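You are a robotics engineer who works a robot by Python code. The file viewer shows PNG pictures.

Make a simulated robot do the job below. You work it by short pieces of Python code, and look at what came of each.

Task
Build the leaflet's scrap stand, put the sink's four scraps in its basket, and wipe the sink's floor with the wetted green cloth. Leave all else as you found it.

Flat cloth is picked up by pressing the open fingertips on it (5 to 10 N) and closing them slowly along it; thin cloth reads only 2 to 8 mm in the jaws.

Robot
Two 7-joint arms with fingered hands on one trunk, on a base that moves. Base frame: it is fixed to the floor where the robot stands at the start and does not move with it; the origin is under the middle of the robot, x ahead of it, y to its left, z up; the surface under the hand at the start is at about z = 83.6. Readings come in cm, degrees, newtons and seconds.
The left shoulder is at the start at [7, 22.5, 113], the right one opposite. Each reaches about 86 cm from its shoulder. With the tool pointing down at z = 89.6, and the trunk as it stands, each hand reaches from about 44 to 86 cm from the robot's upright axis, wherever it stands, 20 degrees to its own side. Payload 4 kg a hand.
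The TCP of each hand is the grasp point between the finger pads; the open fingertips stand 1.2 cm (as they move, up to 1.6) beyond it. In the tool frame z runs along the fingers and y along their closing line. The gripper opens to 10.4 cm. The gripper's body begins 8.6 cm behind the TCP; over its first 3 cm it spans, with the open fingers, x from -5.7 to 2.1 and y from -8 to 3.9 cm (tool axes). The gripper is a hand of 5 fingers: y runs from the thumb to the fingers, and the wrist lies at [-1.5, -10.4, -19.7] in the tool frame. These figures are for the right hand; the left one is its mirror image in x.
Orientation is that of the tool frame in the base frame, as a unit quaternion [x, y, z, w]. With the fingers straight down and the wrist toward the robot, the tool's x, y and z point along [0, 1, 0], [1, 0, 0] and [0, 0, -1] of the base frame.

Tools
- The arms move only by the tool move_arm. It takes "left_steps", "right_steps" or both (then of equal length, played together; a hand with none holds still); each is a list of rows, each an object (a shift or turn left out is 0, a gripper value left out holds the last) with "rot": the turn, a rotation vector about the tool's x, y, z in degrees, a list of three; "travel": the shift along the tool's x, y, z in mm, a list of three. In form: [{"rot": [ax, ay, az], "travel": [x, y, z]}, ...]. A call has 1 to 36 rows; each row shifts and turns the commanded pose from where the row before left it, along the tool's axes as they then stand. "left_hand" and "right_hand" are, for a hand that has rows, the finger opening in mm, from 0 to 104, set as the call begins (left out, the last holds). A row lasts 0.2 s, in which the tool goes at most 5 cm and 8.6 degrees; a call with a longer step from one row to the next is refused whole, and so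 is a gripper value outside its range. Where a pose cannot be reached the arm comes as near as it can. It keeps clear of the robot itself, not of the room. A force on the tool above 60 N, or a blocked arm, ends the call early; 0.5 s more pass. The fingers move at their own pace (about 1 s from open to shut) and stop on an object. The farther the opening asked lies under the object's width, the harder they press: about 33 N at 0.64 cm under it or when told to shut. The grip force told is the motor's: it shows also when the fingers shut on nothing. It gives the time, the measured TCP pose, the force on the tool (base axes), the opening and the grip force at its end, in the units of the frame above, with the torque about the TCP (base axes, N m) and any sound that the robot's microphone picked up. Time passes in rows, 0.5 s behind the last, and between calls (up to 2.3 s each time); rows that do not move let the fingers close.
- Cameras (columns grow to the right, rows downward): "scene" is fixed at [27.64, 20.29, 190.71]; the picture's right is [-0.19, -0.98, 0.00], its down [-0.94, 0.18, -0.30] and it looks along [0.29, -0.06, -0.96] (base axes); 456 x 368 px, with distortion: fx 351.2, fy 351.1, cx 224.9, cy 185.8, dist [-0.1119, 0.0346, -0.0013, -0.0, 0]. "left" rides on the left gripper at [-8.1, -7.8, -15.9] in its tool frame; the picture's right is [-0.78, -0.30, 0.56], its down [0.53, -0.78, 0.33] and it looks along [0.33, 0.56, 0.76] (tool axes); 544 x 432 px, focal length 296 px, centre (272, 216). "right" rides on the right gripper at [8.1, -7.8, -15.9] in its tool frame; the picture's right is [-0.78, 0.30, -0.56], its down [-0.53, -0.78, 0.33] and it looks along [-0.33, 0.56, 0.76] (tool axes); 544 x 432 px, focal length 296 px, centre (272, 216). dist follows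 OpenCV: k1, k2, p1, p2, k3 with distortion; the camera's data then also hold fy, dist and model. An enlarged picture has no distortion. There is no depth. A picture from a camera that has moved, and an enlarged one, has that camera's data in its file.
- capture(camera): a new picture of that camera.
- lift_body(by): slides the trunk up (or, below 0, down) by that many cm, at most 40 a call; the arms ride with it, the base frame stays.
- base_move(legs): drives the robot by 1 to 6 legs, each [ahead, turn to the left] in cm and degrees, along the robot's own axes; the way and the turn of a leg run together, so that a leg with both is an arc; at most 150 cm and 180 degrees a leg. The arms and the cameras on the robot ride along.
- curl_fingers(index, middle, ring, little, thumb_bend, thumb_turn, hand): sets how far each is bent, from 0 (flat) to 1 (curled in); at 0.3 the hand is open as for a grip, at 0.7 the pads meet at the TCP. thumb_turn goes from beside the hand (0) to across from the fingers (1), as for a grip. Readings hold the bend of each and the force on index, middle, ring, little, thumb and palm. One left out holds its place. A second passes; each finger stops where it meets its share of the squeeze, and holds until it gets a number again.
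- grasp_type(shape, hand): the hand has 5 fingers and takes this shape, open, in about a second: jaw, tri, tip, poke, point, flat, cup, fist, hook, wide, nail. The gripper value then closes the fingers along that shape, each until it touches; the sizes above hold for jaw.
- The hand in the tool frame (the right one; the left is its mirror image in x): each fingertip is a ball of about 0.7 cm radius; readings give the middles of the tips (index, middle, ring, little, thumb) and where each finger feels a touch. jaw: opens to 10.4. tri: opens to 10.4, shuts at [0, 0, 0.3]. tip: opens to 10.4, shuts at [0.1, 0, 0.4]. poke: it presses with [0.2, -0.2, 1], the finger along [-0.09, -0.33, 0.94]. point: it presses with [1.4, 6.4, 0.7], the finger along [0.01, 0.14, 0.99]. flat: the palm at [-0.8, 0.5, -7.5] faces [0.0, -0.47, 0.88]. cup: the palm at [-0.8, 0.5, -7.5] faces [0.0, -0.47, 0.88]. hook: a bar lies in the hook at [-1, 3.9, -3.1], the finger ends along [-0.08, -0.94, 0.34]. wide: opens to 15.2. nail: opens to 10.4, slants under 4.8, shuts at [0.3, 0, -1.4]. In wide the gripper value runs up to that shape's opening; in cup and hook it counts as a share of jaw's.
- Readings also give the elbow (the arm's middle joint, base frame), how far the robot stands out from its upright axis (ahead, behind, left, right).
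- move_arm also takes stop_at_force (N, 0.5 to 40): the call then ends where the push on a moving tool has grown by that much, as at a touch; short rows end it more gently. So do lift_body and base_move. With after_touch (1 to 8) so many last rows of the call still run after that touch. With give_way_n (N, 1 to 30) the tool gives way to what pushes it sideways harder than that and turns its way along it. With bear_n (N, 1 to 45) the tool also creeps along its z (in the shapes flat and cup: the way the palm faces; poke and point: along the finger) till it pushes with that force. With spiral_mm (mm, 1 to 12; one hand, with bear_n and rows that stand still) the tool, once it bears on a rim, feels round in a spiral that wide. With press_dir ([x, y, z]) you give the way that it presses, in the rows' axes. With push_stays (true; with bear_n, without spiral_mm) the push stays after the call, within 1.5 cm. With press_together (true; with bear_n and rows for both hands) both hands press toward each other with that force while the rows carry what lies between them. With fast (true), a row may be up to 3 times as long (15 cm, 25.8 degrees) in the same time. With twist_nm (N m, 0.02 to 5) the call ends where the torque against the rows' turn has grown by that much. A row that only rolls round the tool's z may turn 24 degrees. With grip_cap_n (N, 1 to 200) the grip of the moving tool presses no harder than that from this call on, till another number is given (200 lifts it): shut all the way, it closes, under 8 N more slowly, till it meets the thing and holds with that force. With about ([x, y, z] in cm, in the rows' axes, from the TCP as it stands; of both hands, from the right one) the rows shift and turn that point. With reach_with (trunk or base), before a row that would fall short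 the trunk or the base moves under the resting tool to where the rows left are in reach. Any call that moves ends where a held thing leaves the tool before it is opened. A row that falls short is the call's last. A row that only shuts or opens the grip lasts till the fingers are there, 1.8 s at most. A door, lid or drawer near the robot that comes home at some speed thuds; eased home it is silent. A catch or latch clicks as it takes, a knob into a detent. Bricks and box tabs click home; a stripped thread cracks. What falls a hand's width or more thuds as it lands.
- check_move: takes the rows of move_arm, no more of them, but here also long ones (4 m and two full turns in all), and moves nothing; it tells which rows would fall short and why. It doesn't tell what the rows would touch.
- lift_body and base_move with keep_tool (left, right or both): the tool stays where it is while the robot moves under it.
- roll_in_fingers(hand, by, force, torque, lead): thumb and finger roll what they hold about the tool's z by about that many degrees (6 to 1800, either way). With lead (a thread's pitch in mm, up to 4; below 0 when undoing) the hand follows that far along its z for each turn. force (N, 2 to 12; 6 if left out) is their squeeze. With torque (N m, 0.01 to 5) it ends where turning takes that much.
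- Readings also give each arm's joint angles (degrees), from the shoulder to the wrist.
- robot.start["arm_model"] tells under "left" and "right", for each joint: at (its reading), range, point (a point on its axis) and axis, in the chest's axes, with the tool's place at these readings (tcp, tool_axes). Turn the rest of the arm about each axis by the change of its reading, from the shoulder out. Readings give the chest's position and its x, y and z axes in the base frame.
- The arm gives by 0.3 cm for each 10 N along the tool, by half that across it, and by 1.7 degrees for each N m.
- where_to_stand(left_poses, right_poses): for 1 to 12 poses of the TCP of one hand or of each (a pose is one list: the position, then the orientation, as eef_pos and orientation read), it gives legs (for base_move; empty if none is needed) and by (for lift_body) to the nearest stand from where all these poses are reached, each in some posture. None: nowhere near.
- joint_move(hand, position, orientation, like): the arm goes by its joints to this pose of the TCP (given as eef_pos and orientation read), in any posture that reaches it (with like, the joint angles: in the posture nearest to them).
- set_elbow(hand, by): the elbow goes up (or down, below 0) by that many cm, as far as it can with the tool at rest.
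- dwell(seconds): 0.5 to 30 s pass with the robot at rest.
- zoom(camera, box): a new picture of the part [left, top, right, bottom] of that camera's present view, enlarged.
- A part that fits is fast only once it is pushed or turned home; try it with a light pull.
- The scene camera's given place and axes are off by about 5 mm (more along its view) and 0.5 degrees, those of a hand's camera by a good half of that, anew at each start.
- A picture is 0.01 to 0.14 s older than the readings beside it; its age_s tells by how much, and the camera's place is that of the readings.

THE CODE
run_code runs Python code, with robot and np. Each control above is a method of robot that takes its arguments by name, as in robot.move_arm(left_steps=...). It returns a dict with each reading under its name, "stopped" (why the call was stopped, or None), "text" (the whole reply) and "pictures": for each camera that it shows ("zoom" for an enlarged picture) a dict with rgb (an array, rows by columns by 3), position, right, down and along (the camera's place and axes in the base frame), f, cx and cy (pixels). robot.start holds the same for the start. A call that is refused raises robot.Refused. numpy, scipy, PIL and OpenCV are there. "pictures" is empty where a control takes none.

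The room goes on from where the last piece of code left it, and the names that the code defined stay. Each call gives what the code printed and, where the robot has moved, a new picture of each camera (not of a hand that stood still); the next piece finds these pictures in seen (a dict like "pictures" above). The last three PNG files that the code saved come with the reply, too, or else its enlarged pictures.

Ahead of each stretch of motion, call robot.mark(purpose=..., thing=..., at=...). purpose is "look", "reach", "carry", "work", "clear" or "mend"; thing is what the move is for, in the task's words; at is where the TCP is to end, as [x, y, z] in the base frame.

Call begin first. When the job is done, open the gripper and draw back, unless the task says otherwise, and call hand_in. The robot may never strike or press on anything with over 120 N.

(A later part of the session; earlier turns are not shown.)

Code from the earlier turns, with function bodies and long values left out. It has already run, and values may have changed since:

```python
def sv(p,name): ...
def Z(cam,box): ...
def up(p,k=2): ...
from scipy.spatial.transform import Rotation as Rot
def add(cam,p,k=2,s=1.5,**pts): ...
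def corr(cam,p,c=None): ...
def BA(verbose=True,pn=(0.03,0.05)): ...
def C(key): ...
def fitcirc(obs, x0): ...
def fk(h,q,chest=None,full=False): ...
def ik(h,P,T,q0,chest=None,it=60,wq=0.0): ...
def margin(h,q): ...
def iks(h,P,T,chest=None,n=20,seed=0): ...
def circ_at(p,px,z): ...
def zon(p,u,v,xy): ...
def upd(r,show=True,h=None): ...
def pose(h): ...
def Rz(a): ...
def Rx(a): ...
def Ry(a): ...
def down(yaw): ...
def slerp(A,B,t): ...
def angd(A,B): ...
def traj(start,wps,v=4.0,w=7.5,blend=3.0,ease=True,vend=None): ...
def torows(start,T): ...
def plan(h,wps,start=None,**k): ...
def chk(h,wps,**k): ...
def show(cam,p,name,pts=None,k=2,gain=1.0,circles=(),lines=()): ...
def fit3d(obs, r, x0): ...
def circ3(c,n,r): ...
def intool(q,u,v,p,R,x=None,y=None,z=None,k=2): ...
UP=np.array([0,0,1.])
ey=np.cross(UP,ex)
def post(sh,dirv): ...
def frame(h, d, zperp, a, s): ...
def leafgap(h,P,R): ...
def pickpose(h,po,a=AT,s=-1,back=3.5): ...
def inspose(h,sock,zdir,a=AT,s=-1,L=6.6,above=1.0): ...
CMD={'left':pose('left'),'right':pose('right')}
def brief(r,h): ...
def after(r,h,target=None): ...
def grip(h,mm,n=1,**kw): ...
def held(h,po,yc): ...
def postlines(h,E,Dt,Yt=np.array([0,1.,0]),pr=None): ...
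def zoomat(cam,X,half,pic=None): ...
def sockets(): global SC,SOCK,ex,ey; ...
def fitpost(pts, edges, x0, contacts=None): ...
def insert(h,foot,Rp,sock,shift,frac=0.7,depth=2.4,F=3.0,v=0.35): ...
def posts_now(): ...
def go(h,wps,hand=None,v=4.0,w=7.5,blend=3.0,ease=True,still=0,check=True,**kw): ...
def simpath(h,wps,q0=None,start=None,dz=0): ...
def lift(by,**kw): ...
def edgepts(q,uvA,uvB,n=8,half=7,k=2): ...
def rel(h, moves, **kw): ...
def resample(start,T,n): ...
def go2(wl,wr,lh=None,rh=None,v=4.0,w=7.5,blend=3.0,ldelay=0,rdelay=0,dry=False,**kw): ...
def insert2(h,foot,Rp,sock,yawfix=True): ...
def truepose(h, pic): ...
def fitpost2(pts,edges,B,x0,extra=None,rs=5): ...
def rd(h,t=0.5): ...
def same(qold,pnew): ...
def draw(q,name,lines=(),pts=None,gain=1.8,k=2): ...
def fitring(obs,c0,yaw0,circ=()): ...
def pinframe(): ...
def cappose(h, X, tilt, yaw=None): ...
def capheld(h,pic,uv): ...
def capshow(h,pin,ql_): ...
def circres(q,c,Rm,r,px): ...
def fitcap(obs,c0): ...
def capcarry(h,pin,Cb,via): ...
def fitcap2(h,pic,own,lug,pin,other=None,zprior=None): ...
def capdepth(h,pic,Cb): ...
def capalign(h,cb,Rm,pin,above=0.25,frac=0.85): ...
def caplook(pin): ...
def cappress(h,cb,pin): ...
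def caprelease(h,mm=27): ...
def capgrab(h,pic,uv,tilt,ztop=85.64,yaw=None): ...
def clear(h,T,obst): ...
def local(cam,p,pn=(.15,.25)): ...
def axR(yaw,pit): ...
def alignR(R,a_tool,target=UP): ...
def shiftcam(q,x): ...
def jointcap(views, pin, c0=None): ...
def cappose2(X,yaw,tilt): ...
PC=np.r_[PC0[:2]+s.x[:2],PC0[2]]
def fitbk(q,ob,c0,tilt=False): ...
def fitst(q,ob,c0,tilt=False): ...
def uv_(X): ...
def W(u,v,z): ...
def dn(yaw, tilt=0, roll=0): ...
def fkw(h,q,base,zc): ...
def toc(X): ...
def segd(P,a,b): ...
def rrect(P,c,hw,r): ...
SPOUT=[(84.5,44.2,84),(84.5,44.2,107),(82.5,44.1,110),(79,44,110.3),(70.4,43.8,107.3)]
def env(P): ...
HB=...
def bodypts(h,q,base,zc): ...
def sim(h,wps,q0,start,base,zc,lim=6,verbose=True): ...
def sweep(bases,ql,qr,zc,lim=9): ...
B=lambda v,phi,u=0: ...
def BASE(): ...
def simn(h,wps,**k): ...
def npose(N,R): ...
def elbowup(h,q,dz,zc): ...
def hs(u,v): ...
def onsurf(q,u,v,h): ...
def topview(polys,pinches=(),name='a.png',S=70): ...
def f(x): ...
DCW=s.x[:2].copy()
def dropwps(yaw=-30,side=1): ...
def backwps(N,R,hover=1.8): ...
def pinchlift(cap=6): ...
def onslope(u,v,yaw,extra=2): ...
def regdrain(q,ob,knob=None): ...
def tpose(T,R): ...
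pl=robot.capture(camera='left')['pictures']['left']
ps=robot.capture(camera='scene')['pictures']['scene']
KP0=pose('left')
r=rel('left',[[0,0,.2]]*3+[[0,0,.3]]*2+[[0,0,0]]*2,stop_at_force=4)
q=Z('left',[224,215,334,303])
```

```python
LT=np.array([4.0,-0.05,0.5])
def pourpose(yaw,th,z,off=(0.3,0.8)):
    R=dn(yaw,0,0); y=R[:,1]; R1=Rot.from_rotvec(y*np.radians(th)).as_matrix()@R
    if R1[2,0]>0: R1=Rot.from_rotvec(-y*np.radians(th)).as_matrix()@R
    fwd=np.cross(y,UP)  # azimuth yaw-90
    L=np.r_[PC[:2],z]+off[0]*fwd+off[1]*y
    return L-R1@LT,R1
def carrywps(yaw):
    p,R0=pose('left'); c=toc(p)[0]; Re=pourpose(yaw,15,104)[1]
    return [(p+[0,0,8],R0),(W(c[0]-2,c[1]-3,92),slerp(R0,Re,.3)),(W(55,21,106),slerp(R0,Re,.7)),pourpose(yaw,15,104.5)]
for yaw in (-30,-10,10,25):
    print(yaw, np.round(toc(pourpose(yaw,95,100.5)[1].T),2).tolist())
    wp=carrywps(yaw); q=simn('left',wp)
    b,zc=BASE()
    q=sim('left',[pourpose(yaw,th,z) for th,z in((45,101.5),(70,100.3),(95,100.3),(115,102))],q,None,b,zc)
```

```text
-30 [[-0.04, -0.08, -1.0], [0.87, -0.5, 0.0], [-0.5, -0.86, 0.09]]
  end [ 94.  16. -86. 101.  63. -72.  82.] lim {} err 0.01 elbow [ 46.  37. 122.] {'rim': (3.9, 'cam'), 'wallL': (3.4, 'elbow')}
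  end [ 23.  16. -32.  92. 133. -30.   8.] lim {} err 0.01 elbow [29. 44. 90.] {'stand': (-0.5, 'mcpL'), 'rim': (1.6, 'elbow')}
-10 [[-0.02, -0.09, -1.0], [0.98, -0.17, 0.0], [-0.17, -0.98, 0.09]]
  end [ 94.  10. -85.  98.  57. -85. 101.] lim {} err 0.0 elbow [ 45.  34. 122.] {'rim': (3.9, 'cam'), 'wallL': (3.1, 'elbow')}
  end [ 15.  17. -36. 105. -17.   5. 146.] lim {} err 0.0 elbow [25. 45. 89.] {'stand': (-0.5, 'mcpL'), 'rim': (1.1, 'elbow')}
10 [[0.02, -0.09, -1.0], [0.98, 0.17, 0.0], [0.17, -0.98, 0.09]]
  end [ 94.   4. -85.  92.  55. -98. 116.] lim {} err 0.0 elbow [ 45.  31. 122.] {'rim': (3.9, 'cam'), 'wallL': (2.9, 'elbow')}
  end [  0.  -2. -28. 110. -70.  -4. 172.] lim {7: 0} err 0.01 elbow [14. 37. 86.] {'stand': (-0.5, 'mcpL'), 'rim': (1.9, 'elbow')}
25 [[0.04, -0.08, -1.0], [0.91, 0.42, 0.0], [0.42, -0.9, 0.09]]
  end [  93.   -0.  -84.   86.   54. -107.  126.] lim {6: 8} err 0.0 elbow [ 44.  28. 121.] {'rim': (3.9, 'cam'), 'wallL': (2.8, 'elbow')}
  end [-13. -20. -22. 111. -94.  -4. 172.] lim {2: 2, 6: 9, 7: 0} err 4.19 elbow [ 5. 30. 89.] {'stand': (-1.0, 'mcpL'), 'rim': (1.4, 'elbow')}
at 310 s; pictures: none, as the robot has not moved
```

```python
def pourpose(yaw,beta,th,z,off=(0.3,0.0)):
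    R=dn(yaw); dt=np.array([np.cos(np.radians(beta)),np.sin(np.radians(beta)),0]); d=R@dt
    R1=Rot.from_rotvec(np.cross(UP,d)*np.radians(th)).as_matrix()@R
    L=np.r_[PC[:2],z]-off[0]*d+off[1]*np.cross(UP,d)
    return L-R1@(4.1*dt+[-.08,-.05,.5]),R1
def carrywps(yaw,beta):
    p,R0=pose('left'); c=toc(p)[0]; Re=pourpose(yaw,beta,15,104)[1]
    return [(p+[0,0,8],R0),(W(c[0]-2,c[1]-3,92),slerp(R0,Re,.3)),(W(55,21,106),slerp(R0,Re,.7)),pourpose(yaw,beta,15,104.5)]
b,zc=BASE()
for beta in (0,-25,-45,-70):
  for yaw in (-70,-55,-40):
    print('beta',beta,'yaw',yaw,'z',np.round(toc(pourpose(yaw,beta,90,100.5)[1].T),2)[2].tolist())
    wp=carrywps(yaw,beta); q=simn('left',wp)
    q=sim('left',[pourpose(yaw,beta,th,z) for th,z in((45,101.5),(70,100.5),(95,101),(110,102.5))],q,None,b,zc)
```

```text
beta 0 yaw -70 z [-0.94, -0.34, -0.0]
  end [ 94.  23. -86.  97.  92. -56.  28.] lim {} err 0.01 elbow [ 46.  41. 122.] {'rim': (3.9, 'cam'), 'wallL': (4.1, 'elbow')}
  end [ 55.  13. -57.  52. 157. -76.   4.] lim {5: 7} err 0.0 elbow [ 41.  38. 102.] {'stand': (0.6, 'mcpL')}
beta 0 yaw -55 z [-0.82, -0.57, -0.0]
  end [ 95.  21. -86. 101.  78. -59.  51.] lim {} err 0.01 elbow [ 46.  40. 122.] {'rim': (3.9, 'cam'), 'wallL': (3.8, 'elbow')}
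  end [ 43.  20. -47.  72. 149. -55.   6.] lim {} err 0.0 elbow [38. 43. 97.] {'stand': (0.6, 'mcpL')}
beta 0 yaw -40 z [-0.64, -0.77, -0.0]
  end [ 95.  19. -86. 102.  67. -66.  72.] lim {} err 0.01 elbow [ 46.  39. 122.] {'rim': (3.9, 'cam'), 'wallL': (3.5, 'elbow')}
  end [ 32.  22. -39.  88. 138. -37.  10.] lim {} err 0.0 elbow [33. 45. 94.] {'stand': (0.6, 'mcpL'), 'rim': (4.9, 'elbow')}
beta -25 yaw -70 z [-0.71, -0.71, -0.0]
  end [ 92.  23. -86.  98.  86. -50.  30.] lim {} err 0.01 elbow [ 46.  41. 121.] {'rim': (3.9, 'cam'), 'wallL': (3.8, 'elbow')}
  end [ 33.  14. -37.  75. 155. -52. -27.] lim {5: 9} err 0.0 elbow [33. 41. 93.] {'stand': (0.9, 'palmL'), 'rim': (4.1, 'elbow')}
beta -25 yaw -55 z [-0.5, -0.87, -0.0]
  end [ 92.  22. -85. 102.  70. -56.  54.] lim {} err 0.01 elbow [ 46.  41. 121.] {'rim': (3.9, 'cam'), 'wallL': (3.5, 'elbow')}
  end [ 20.   9. -26.  88. 142. -39. -28.] lim {} err 0.01 elbow [27. 40. 89.] {'stand': (0.8, 'palmL'), 'rim': (0.7, 'elbow')}
beta -25 yaw -40 z [-0.26, -0.97, -0.0]
  end [ 92.  19. -85. 103.  58. -66.  73.] lim {} err 0.01 elbow [ 46.  39. 121.] {'rim': (3.9, 'cam'), 'wallL': (3.3, 'elbow')}
  end [ 21.  20. -42.  97.  16.  22.  98.] lim {} err 0.0 elbow [28. 46. 90.] {'stand': (0.8, 'palmL'), 'rim': (1.6, 'elbow')}
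beta -45 yaw -70 z [-0.42, -0.91, -0.0]
  end [ 91.  23. -85.  99.  79. -48.  32.] lim {} err 0.01 elbow [ 46.  41. 120.] {'rim': (3.9, 'cam'), 'wallL': (3.6, 'elbow')}
  end [ 19.   2. -22.  82. 149. -49. -57.] lim {} err 0.01 elbow [25. 37. 89.] {'stand': (1.0, 'palmL'), 'rim': (0.6, 'elbow')}
beta -45 yaw -55 z [-0.17, -0.98, -0.0]
  end [ 91.  22. -84. 103.  62. -56.  55.] lim {} err 0.01 elbow [ 46.  40. 120.] {'rim': (3.9, 'cam'), 'wallL': (3.3, 'elbow')}
  end [ 23.  17. -45.  91.  23.  37.  72.] lim {} err 0.0 elbow [29. 44. 90.] {'stand': (1.0, 'palmL'), 'rim': (1.6, 'elbow')}
beta -45 yaw -40 z [0.09, -1.0, -0.0]
  end [ 91.  18. -84. 104.  52. -67.  73.] lim {} err 0.0 elbow [ 46.  39. 120.] {'rim': (3.9, 'cam'), 'wallL': (3.1, 'elbow')}
  end [  2. -16. -11.  96. -45.  38. 104.] lim {2: 7} err 0.01 elbow [13. 30. 88.] {'stand': (1.0, 'palmL'), 'rim': (1.8, 'elbow')}
beta -70 yaw -70 z [-0.0, -1.0, -0.0]
  end [ 90.  23. -84. 100.  71. -48.  33.] lim {} err 0.01 elbow [ 46.  41. 119.] {'rim': (3.9, 'cam'), 'wallL': (3.3, 'elbow')}
  end [ 28.  17. -52.  84.  27.  54.  41.] lim {} err 0.0 elbow [31. 43. 92.] {'stand': (0.1, 'then'), 'rim': (2.1, 'wrist')}
beta -70 yaw -55 z [0.26, -0.97, -0.0]
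  end [ 89.  21. -84. 103.  55. -58.  55.] lim {} err 0.01 elbow [ 46.  40. 119.] {'rim': (3.9, 'cam'), 'wallL': (3.1, 'elbow')}
  end [  5. -14. -12.  90. -32.  51.  67.] lim {2: 9} err 0.01 elbow [15. 31. 88.] {'stand': (0.1, 'then'), 'rim': (1.0, 'fore')}
beta -70 yaw -40 z [0.5, -0.87, -0.0]
  end [ 90.  18. -84. 104.  46. -70.  71.] lim {} err 0.0 elbow [ 46.  38. 119.] {'rim': (3.9, 'cam'), 'wallL': (2.9, 'elbow')}
  end [  43.   21.  -84.   92. -107.  -76.  161.] lim {7: 11} err 0.0 elbow [36. 43. 96.] {'stand': (0.1, 'then'), 'rim': (2.1, 'wrist')}
at 310 s; pictures: none, as the robot has not moved
```

```python
KP1=pose('left')
p,R0=pose('left'); c=toc(p)[0]; e=pourpose(-55,0,15,104.3)
wp=[(p+[0,0,9],R0),(W(c[0]-2,c[1]-3,92),R0),(W(54,21,106),R0),e]
simn('left',wp)
robot.mark(purpose='carry',thing='foil scrap, in the drain strainer',at=[float(x) for x in e[0]])
r=go('left',wp,v=3.5,w=5,blend=6)
q=Z('left',[214,200,364,320]); sv(np.clip(up(q,2)*1.3,0,255).astype(np.uint8),'b.png')
q=Z('scene',[250,140,380,245]); sv(np.clip(up(q,2)*1.6,0,255).astype(np.uint8),'c.png')
q=Z('scene',[130,140,230,220]); sv(np.clip(up(q,2)*1.6,0,255).astype(np.uint8),'a.png')
```

```text
end [ 92.  21. -83. 101.  76. -61.  51.] lim {} err 0.01 elbow [ 46.  40. 120.] {'rim': (3.9, 'cam'), 'wallL': (3.6, 'elbow')}
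t=316.0 left pos=[42.52, -12.69, 106.04] F=[-0.3, 0.0, -0.5] T=[0.0, 0.02, 0.02] w=0.58 gf=10.4 ff=[8.9, 0.1, 0.0, 0.1, 9.0, 0.0] q=[92.3, 21.4, -83.6, 102.2, 76.0, -60.6, 51.7] elbow=[53.71, 28.59, 120.8] chest=[4.37, 20.29, 119.46]
  tips [[-0.16, 0.93, 0.39], [0.87, -0.19, -5.73], [2.46, -0.35, -6.59], [3.71, -0.49, -7.02], [-0.18, -1.01, 0.33]] touch [[-0.19, 0.51, 0.37], None, None, None, [-0.21, -0.39, 0.25]]
  err [-0.38  0.21  0.22] 0.43 rows 24
at 316 s; pictures: scene, left, b.png, c.png, a.png
```

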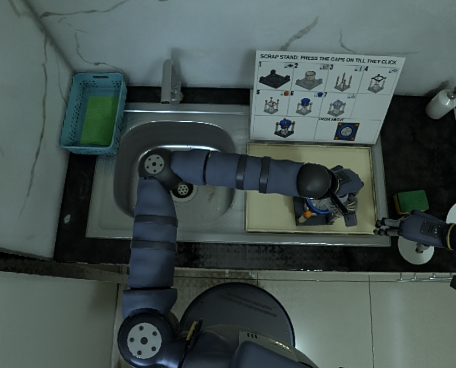

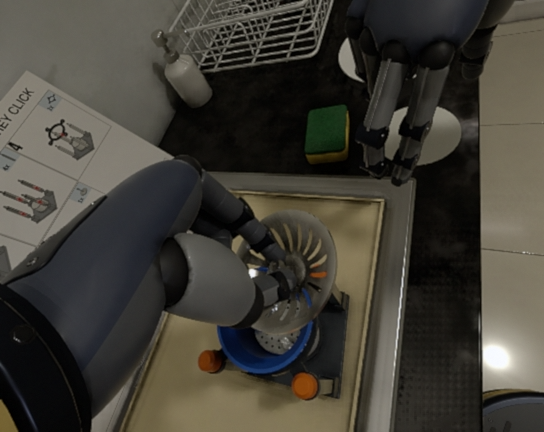

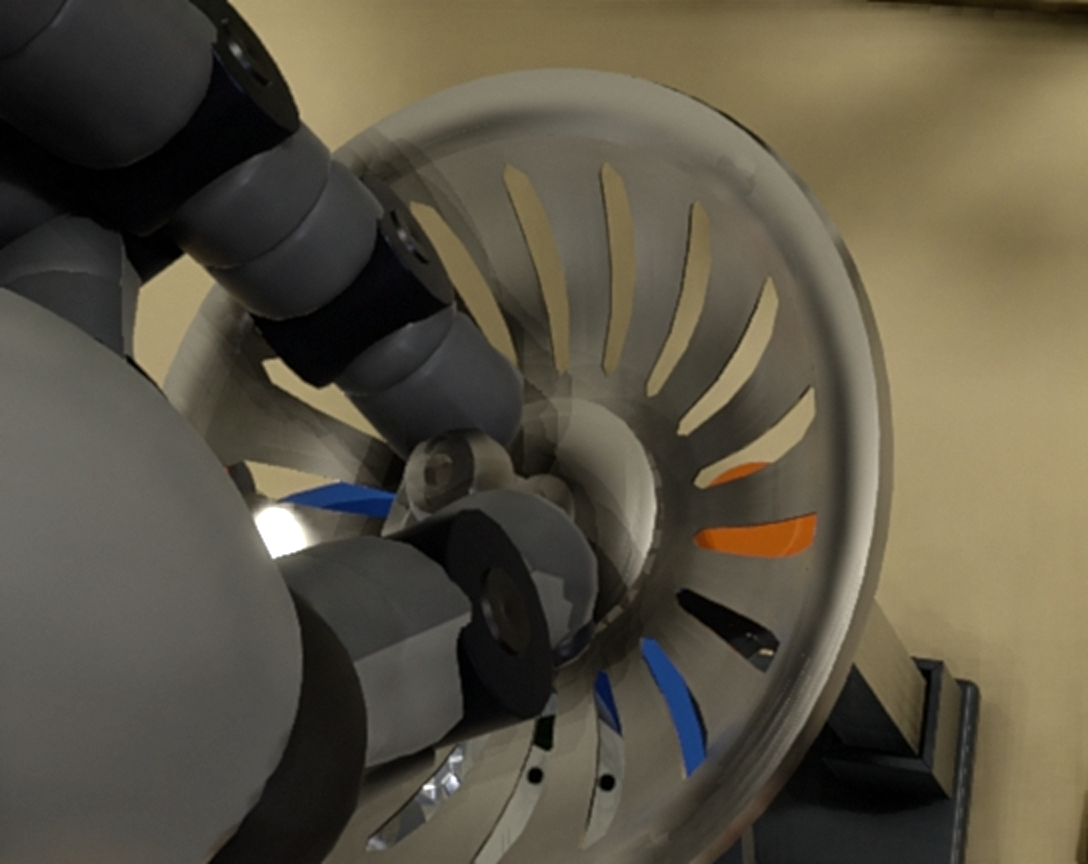

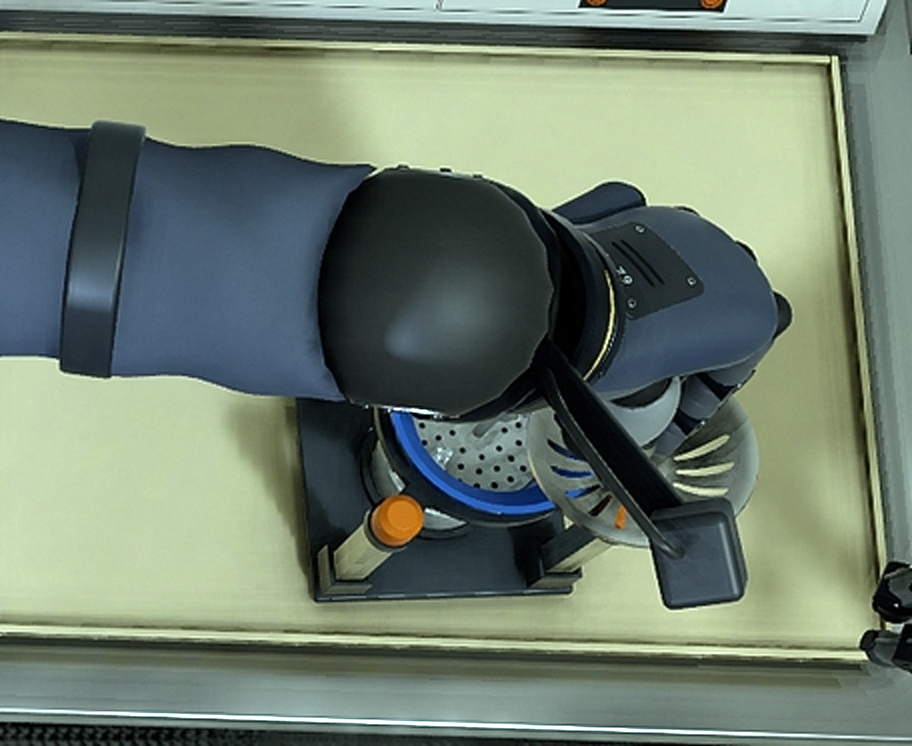

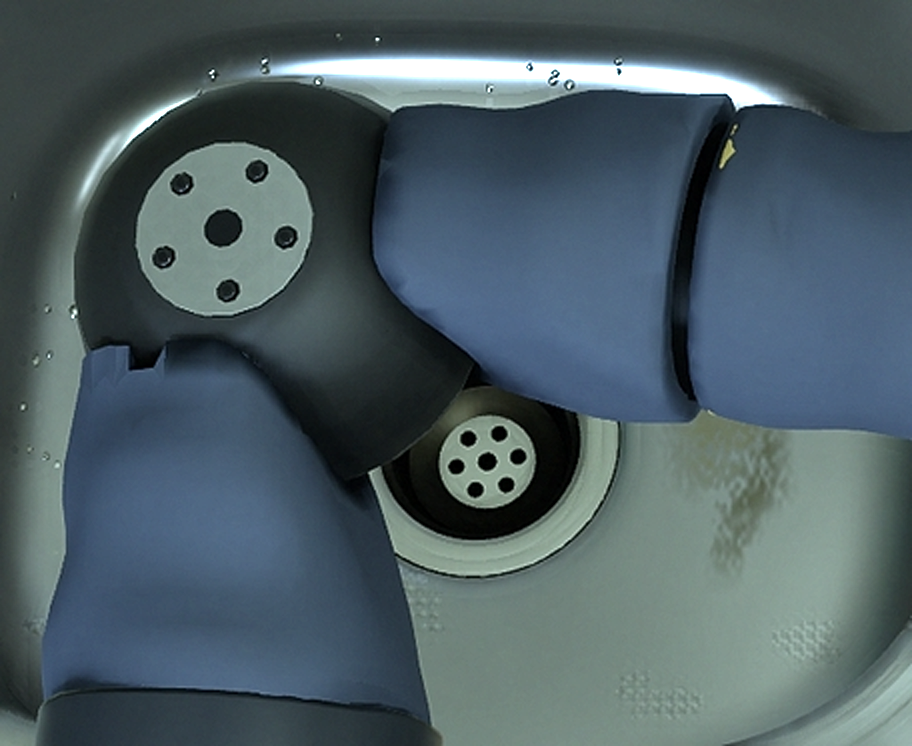

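```python
pl=seen['left']
show('left',pl,'a.png',pts={'L':np.r_[PC[:2],97]},circles=[(PC[0],PC[1],97.0,4.4)],gain=1.4)
q=Z('left',[250,250,304,293]); sv(np.clip(up(q,2)*1.8,0,255).astype(np.uint8),'b.png')
wp=[pourpose(-55,0,th,z) for th,z in((45,101.8),(70,100.8),(95,101.2))]
simn('left',wp)
```

```text
end [ 48.  23. -51.  76. 138. -53.   8.] lim {} err 0.0 elbow [ 39.  44. 100.] {'stand': (1.3, 'mcpL')}
at 316 s; pictures: a.png, b.png
```

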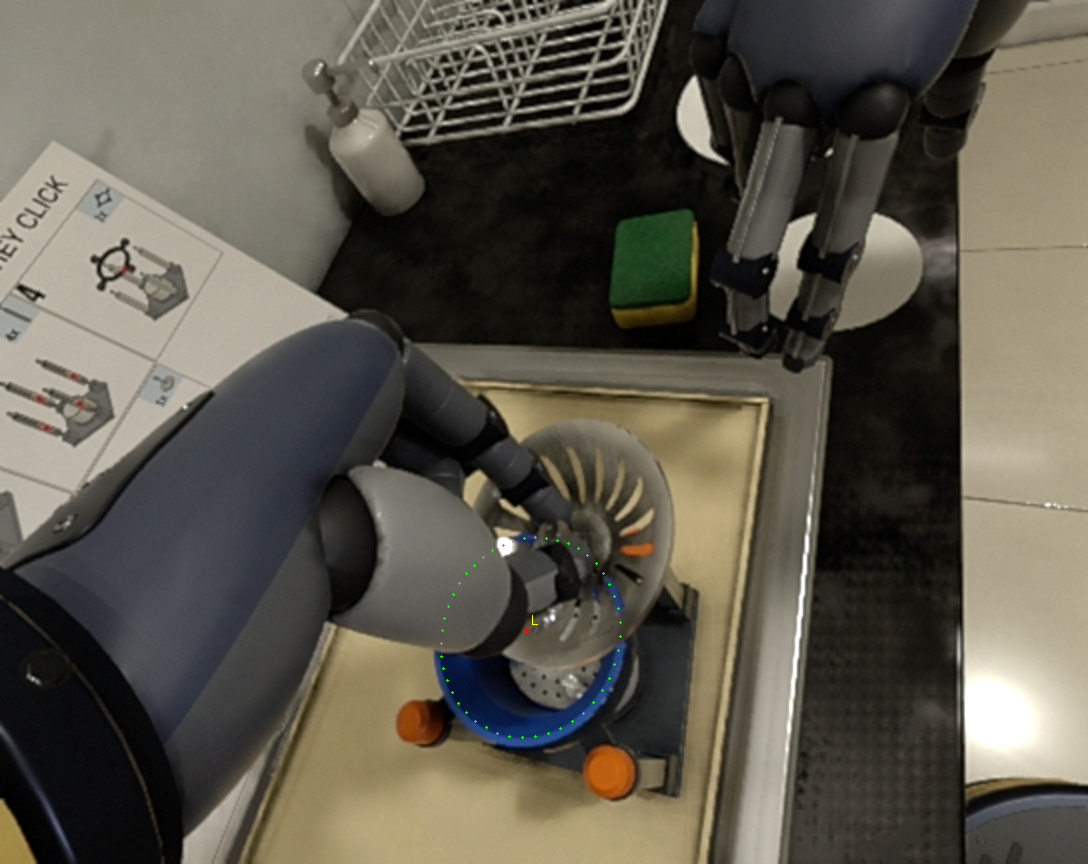

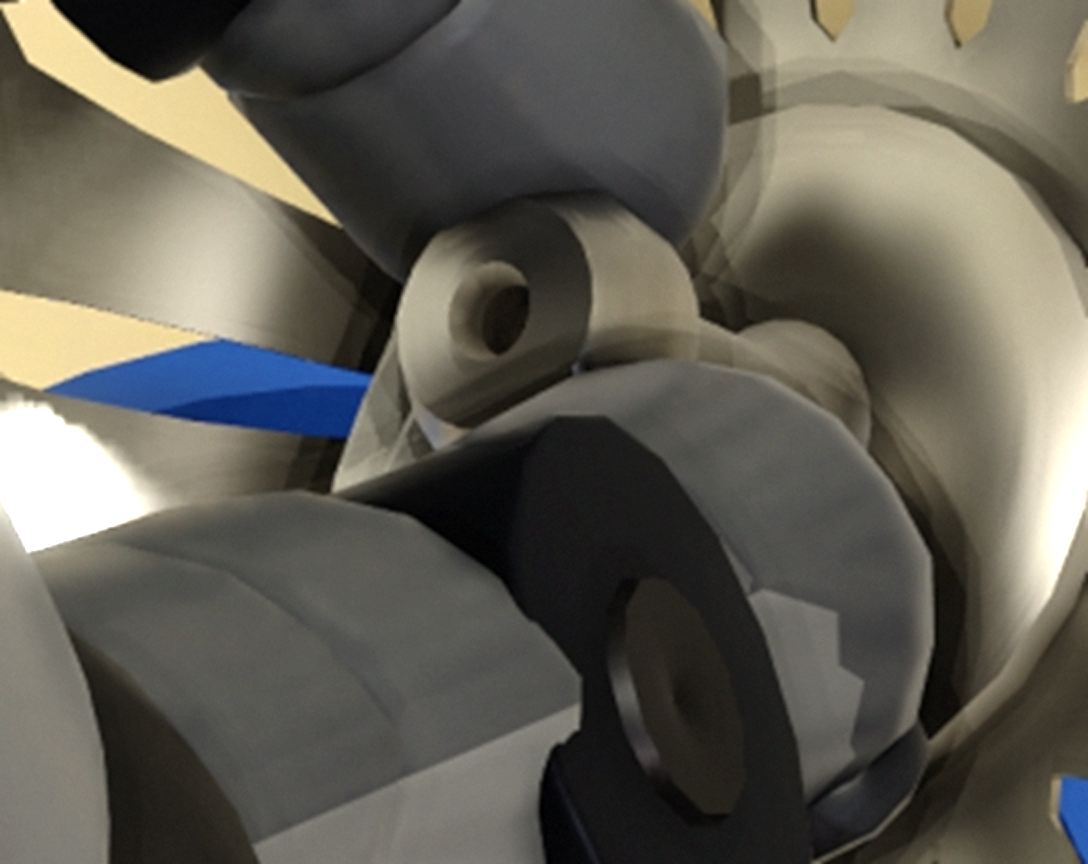

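```python
wp=[pourpose(-55,0,th,z) for th,z in((30,102.8),(45,101.8),(70,100.8),(95,101.2))]
robot.mark(purpose='work',thing='foil scrap, tipped from the drain strainer into the basket',at=[float(x) for x in wp[-1][0]])
r=go('left',wp,v=2,w=5,still=3)
show('left',r['pictures']['left'],'a.png',gain=1.4)
q=Z('left',[214,200,364,320]); sv(np.clip(up(q,2)*1.3,0,255).astype(np.uint8),'b.png')
q=Z('scene',[280,160,360,225]); sv(np.clip(up(q,2)*1.6,0,255).astype(np.uint8),'c.png')
```

```text
t=320.3 left pos=[46.99, -11.04, 105.16] F=[0.08, -0.1, -0.65] T=[0.03, 0.01, 0.03] w=0.57 gf=10.0 ff=[9.0, 0.1, 0.1, 0.0, 9.1, 0.0] q=[47.5, 22.9, -49.5, 77.0, 137.1, -53.5, 9.4] elbow=[47.94, 33.8, 99.41] chest=[4.22, 20.23, 119.24]
  tips [[-0.16, 0.93, 0.39], [0.92, -0.16, -5.96], [2.46, -0.35, -6.59], [3.71, -0.49, -7.02], [-0.15, -0.99, 0.35]] touch [[-0.24, 0.46, 0.43], None, None, None, [-0.11, -0.46, 0.27]]
  err [-0.19  0.15 -0.  ] 0.14 rows 21
Traceback (most recent call last):
  File "code208", line 5, in <module>
    show('left',r['pictures']['left'],'a.png',gain=1.4)
                ~~~~~~~~~~~~~^^^^^^^^
KeyError: 'left'
at 320 s; pictures: scene, left
```

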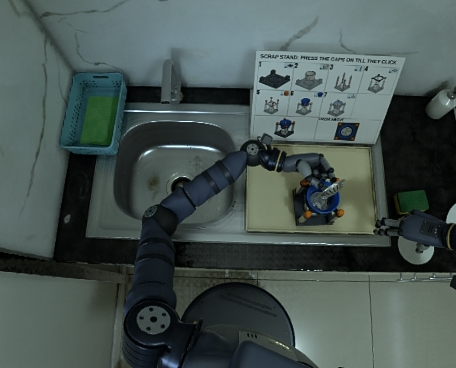

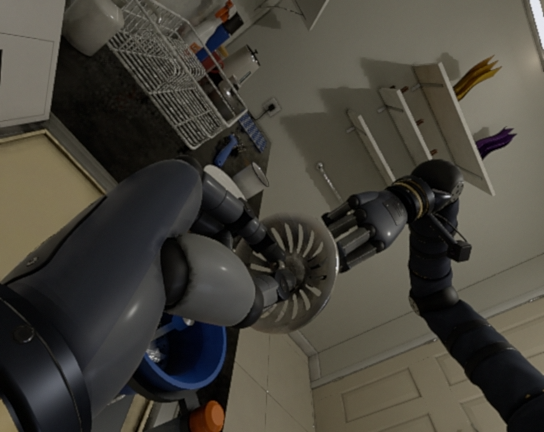

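```python
q=Z('left',[214,200,364,320]); sv(np.clip(up(q,2)*1.6,0,255).astype(np.uint8),'b.png')
q=Z('scene',[286,165,362,226]); sv(np.clip(up(q,2)*1.6,0,255).astype(np.uint8),'c.png')
q=Z('left',[120,300,240,396]); sv(np.clip(up(q,2)*1.8,0,255).astype(np.uint8),'a.png')
```

```text
at 320 s; pictures: b.png, c.png, a.png
```

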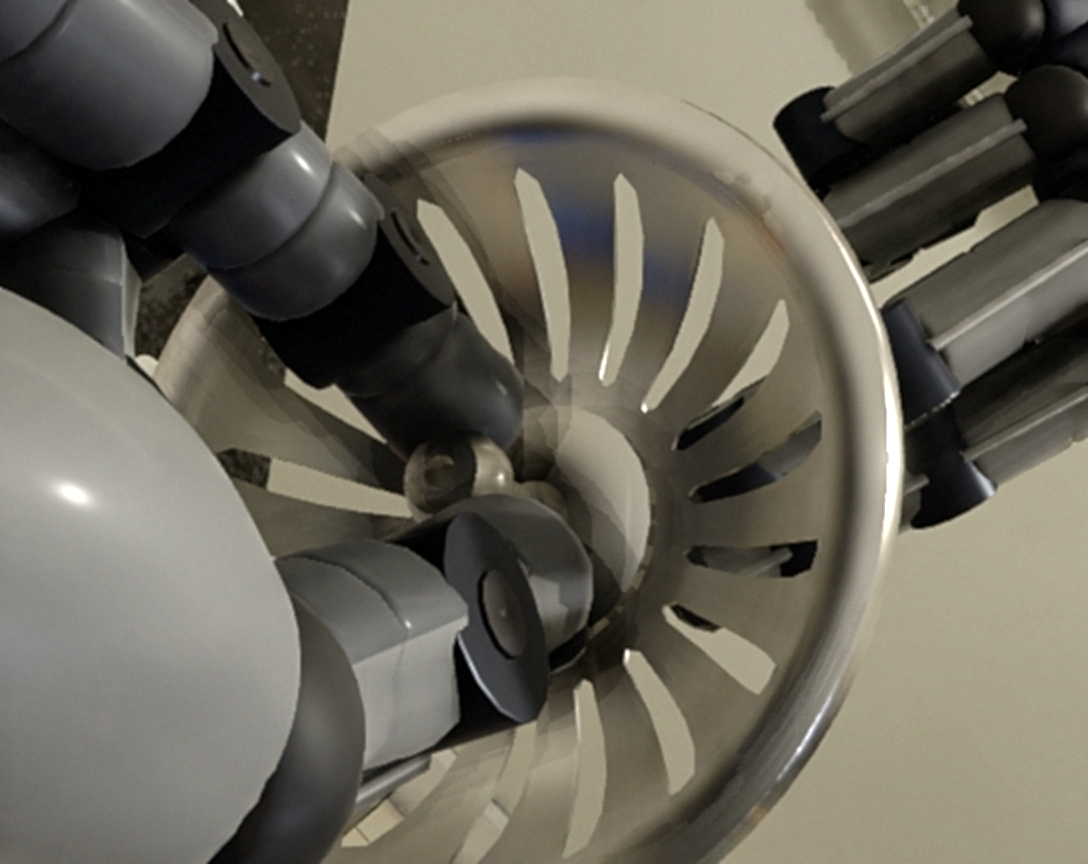

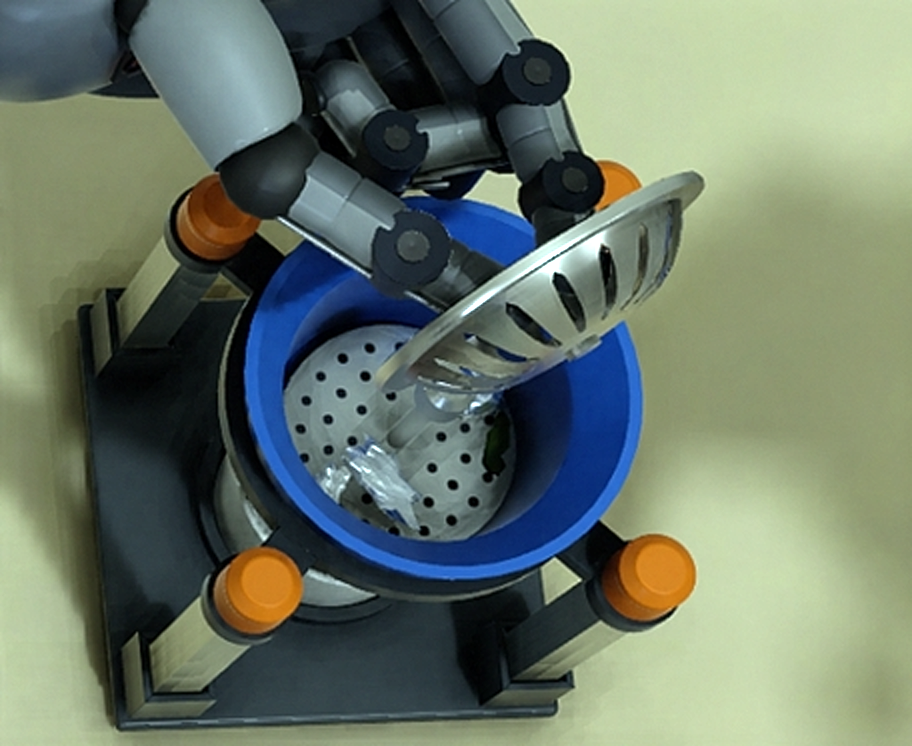

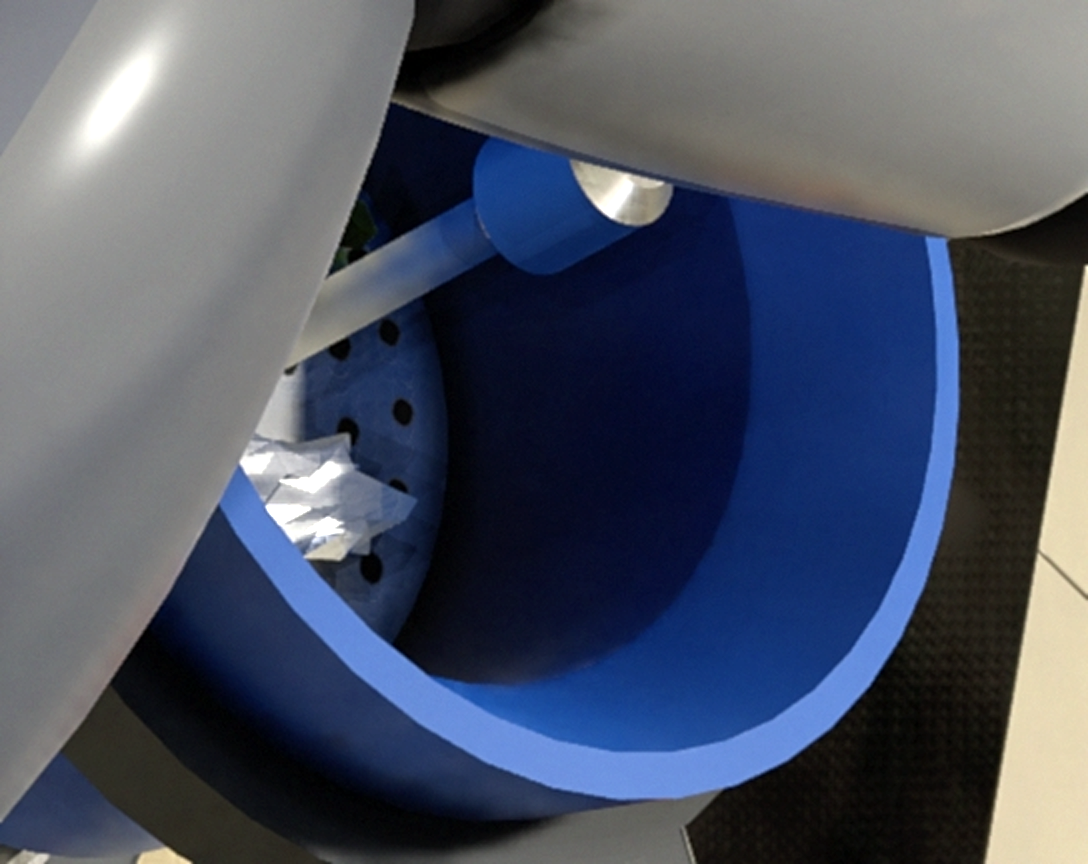

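```python
CMD['left']=pose('left')
p1,R0=KP1; R0=dn(-55); c=toc(p1)[0]; p,Rp=pose('left')
tgt=np.r_[DCW,0]-R0@np.array([-.16,-.03,0]); tgt[2]=65.6; print(tgt,KP0[0],KP1[0])
wp=[(p+[0,0,2.5]+2*ey,slerp(Rp,R0,.2)),(W(54,20,106),slerp(Rp,R0,.75)),(W(c[0]-2,c[1]-3,92),R0),(tgt+[0,0,8],R0),(tgt,R0)]
simn('left',wp); print(len(plan('left',wp,v=4,w=7.5,blend=6)))
```

```text
[67.47 28.88 65.6 ] [67.57 28.88 64.1 ] [67.47 28.93 65.33]
  end [ 34.  59. -69.  69. 113. -25. -60.] lim {} err 0.0 elbow [ 32.  63. 104.] {'stand': (2.3, 'mcpL'), 'wallL': (3.5, 'elbow'), 'rim': (3.8, 'cam')}
24
at 320 s; pictures: none, as the robot has not moved
```

```python
robot.mark(purpose='carry',thing='drain strainer, back to the drain',at=[float(tgt[0]),float(tgt[1]),64.1])
r=go('left',wp,v=4,w=7,blend=6)
pl=robot.capture(camera='left')['pictures']['left']
show('left',pl,'a.png',gain=1.4,circles=[(DCW[0],DCW[1],64.55,5.77),(DCW[0],DCW[1],64.44,4.3)])
q=Z('left',[204,175,404,375]); sv(np.clip(up(q,2)*1.6,0,255).astype(np.uint8),'b.png')
q=Z('scene',[286,165,362,226]); sv(np.clip(up(q,2)*1.6,0,255).astype(np.uint8),'c.png')
```

```text
t=325.9 left pos=[67.58, 28.57, 65.55] F=[0.0, -1.0, -1.0] T=[0.0, -0.01, 0.0] w=0.56 gf=10.1 ff=[9.0, 0.0, 0.0, 0.0, 8.8, 0.0] q=[34.2, 58.1, -69.2, 68.7, 112.1, -25.8, -59.0] elbow=[45.38, 53.5, 104.27] chest=[4.22, 20.25, 119.28]
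  tips [[-0.16, 0.74, 0.47], [0.92, -0.16, -5.96], [2.46, -0.35, -6.59], [3.71, -0.49, -7.02], [-0.15, -0.99, 0.35]] touch [[-0.2, 0.42, 0.47], None, None, None, [-0.09, -0.42, 0.3]]
  err [ 0.11 -0.31 -0.05] 0.53 rows 25
at 326 s; pictures: scene, left, a.png, b.png, c.png
```

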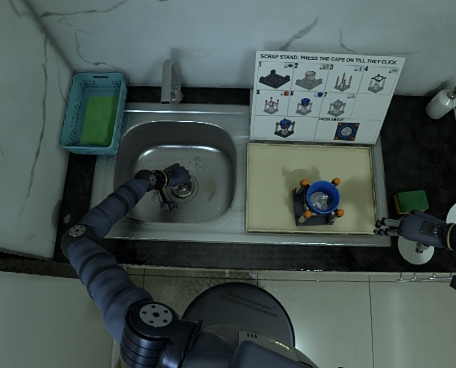

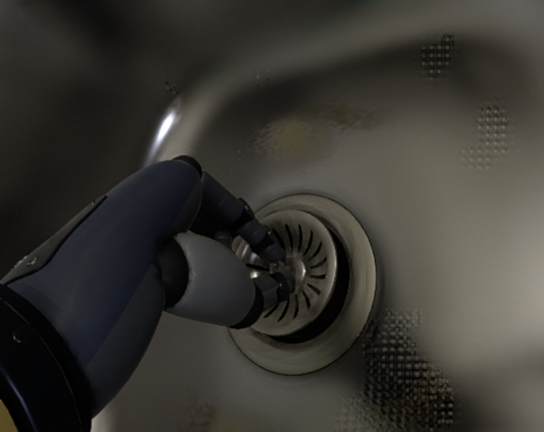

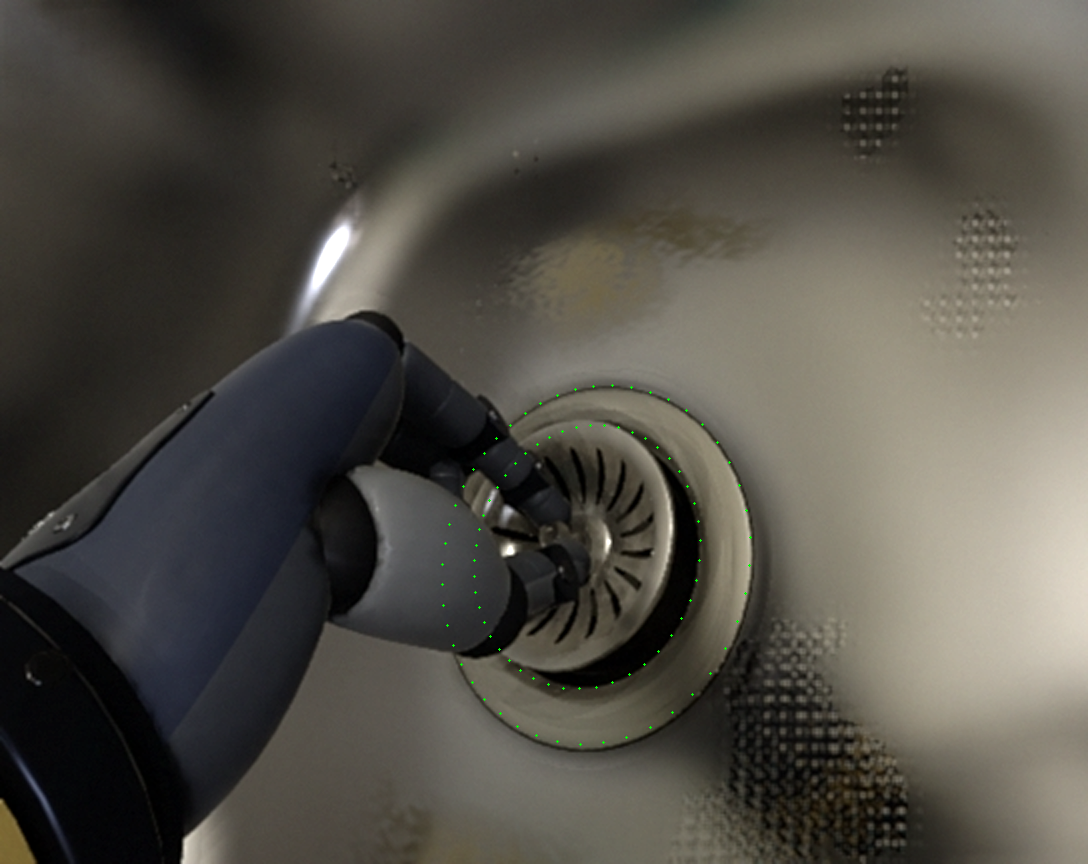

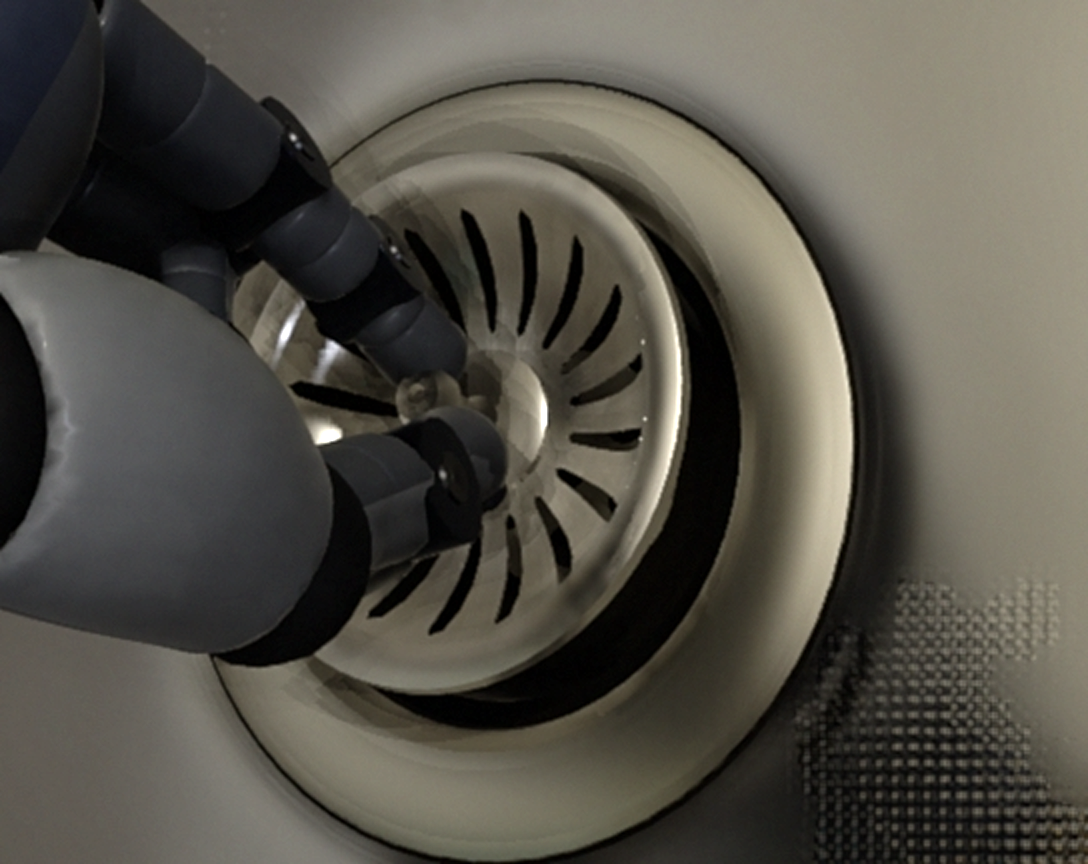

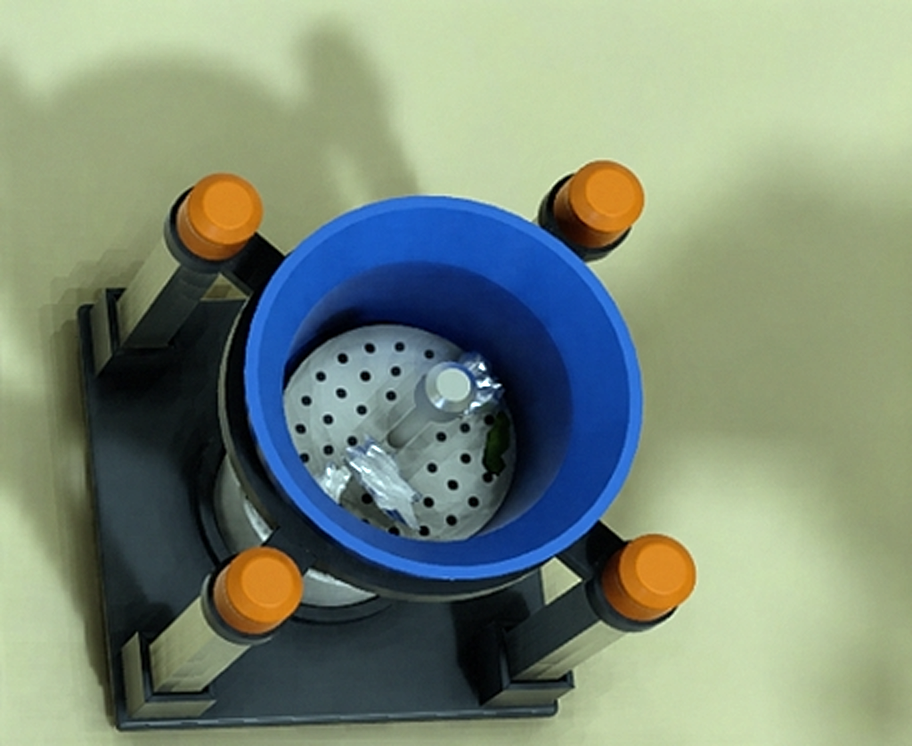

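```python
CMD['left']=pose('left')
r=rel('left',[[-.1,.32,-.15],[0,.03,-.3],[0,0,-.35],[0,0,-.3],[0,0,-.2],[0,0,-.15],[0,0,-.1],[0,0,-.1]],stop_at_force=2.5)
q=Z('left',[204,175,404,375]); sv(np.clip(up(q,2)*1.6,0,255).astype(np.uint8),'b.png')
```

```text
t=328.3 left pos=[67.63, 28.92, 64.07] F=[0.1, -0.5, 1.3] T=[-0.03, -0.01, -0.03] w=0.59 gf=9.9 ff=[9.4, 0.0, 0.0, 0.0, 9.4, 0.0] q=[32.1, 56.0, -66.8, 65.1, 114.3, -26.4, -63.7] elbow=[44.87, 53.2, 102.87] chest=[4.18, 20.25, 119.28]
  tips [[-0.16, 0.74, 0.47], [0.92, -0.16, -5.96], [2.46, -0.35, -6.59], [3.71, -0.49, -7.02], [-0.15, -0.99, 0.35]] touch [[-0.21, 0.36, 0.39], None, None, None, [-0.14, -0.6, 0.27]]
  >> stopped in row 8 (left hand): the force on the tool changed by as much as was asked; the commanded pose now lies on the row's line, as far along as the tool got
at 328 s; pictures: scene, left, b.png
```

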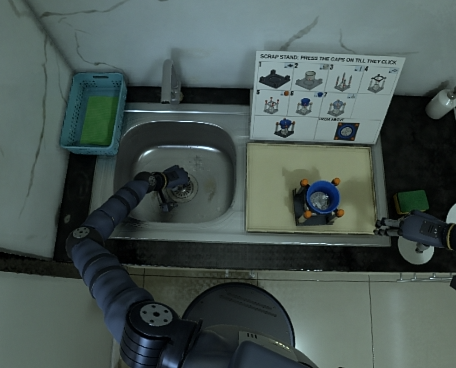

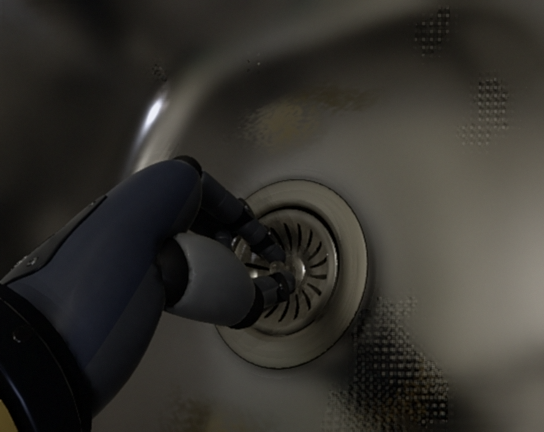

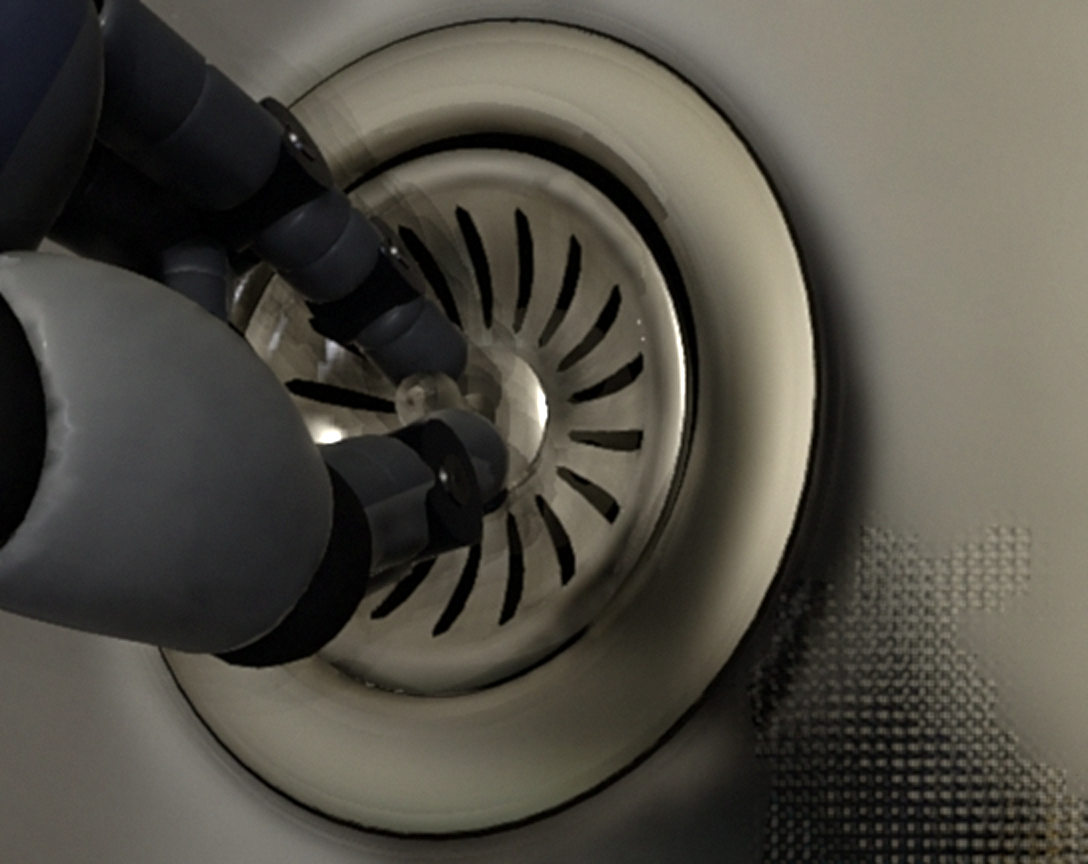

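```python
q=Z('scene',[135,52,211,113]); sv(np.clip(up(q,2)*1.7,0,255).astype(np.uint8),'a.png')
qc=Z('scene',[45,65,165,162]); sv(np.clip(up(qc,2)*1.6,0,255).astype(np.uint8),'b.png')
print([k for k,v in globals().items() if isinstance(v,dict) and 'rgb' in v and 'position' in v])
print(SPOUT,HB)
```

```text
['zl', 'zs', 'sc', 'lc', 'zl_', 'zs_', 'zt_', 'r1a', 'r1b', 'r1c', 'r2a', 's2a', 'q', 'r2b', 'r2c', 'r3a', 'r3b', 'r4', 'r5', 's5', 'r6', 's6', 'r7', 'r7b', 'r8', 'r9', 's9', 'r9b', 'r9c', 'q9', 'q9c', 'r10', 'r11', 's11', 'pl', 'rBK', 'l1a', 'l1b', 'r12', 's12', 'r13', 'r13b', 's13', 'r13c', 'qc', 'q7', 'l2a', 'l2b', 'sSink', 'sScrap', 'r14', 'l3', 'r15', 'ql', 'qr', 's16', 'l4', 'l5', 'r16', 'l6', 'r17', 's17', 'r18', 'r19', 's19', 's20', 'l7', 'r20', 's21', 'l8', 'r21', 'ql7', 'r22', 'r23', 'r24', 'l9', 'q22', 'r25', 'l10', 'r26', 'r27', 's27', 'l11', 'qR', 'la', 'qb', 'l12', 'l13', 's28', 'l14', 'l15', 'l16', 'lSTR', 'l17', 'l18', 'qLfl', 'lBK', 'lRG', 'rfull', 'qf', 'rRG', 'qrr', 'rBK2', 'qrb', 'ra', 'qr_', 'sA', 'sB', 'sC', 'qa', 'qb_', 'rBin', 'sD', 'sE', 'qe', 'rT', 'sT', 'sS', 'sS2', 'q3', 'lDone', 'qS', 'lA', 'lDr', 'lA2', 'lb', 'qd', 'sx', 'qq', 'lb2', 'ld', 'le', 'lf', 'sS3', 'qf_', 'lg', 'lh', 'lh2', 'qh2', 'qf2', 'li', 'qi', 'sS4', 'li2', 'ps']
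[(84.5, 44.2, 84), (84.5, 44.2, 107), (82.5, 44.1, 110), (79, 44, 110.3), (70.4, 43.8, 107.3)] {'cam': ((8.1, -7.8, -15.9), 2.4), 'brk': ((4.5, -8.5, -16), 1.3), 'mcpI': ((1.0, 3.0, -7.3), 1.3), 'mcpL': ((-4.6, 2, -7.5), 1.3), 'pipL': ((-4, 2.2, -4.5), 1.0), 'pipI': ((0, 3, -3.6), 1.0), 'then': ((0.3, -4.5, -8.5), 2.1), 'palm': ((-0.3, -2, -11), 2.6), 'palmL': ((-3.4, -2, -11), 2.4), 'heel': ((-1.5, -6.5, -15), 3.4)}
at 328 s; pictures: a.png, b.png
```

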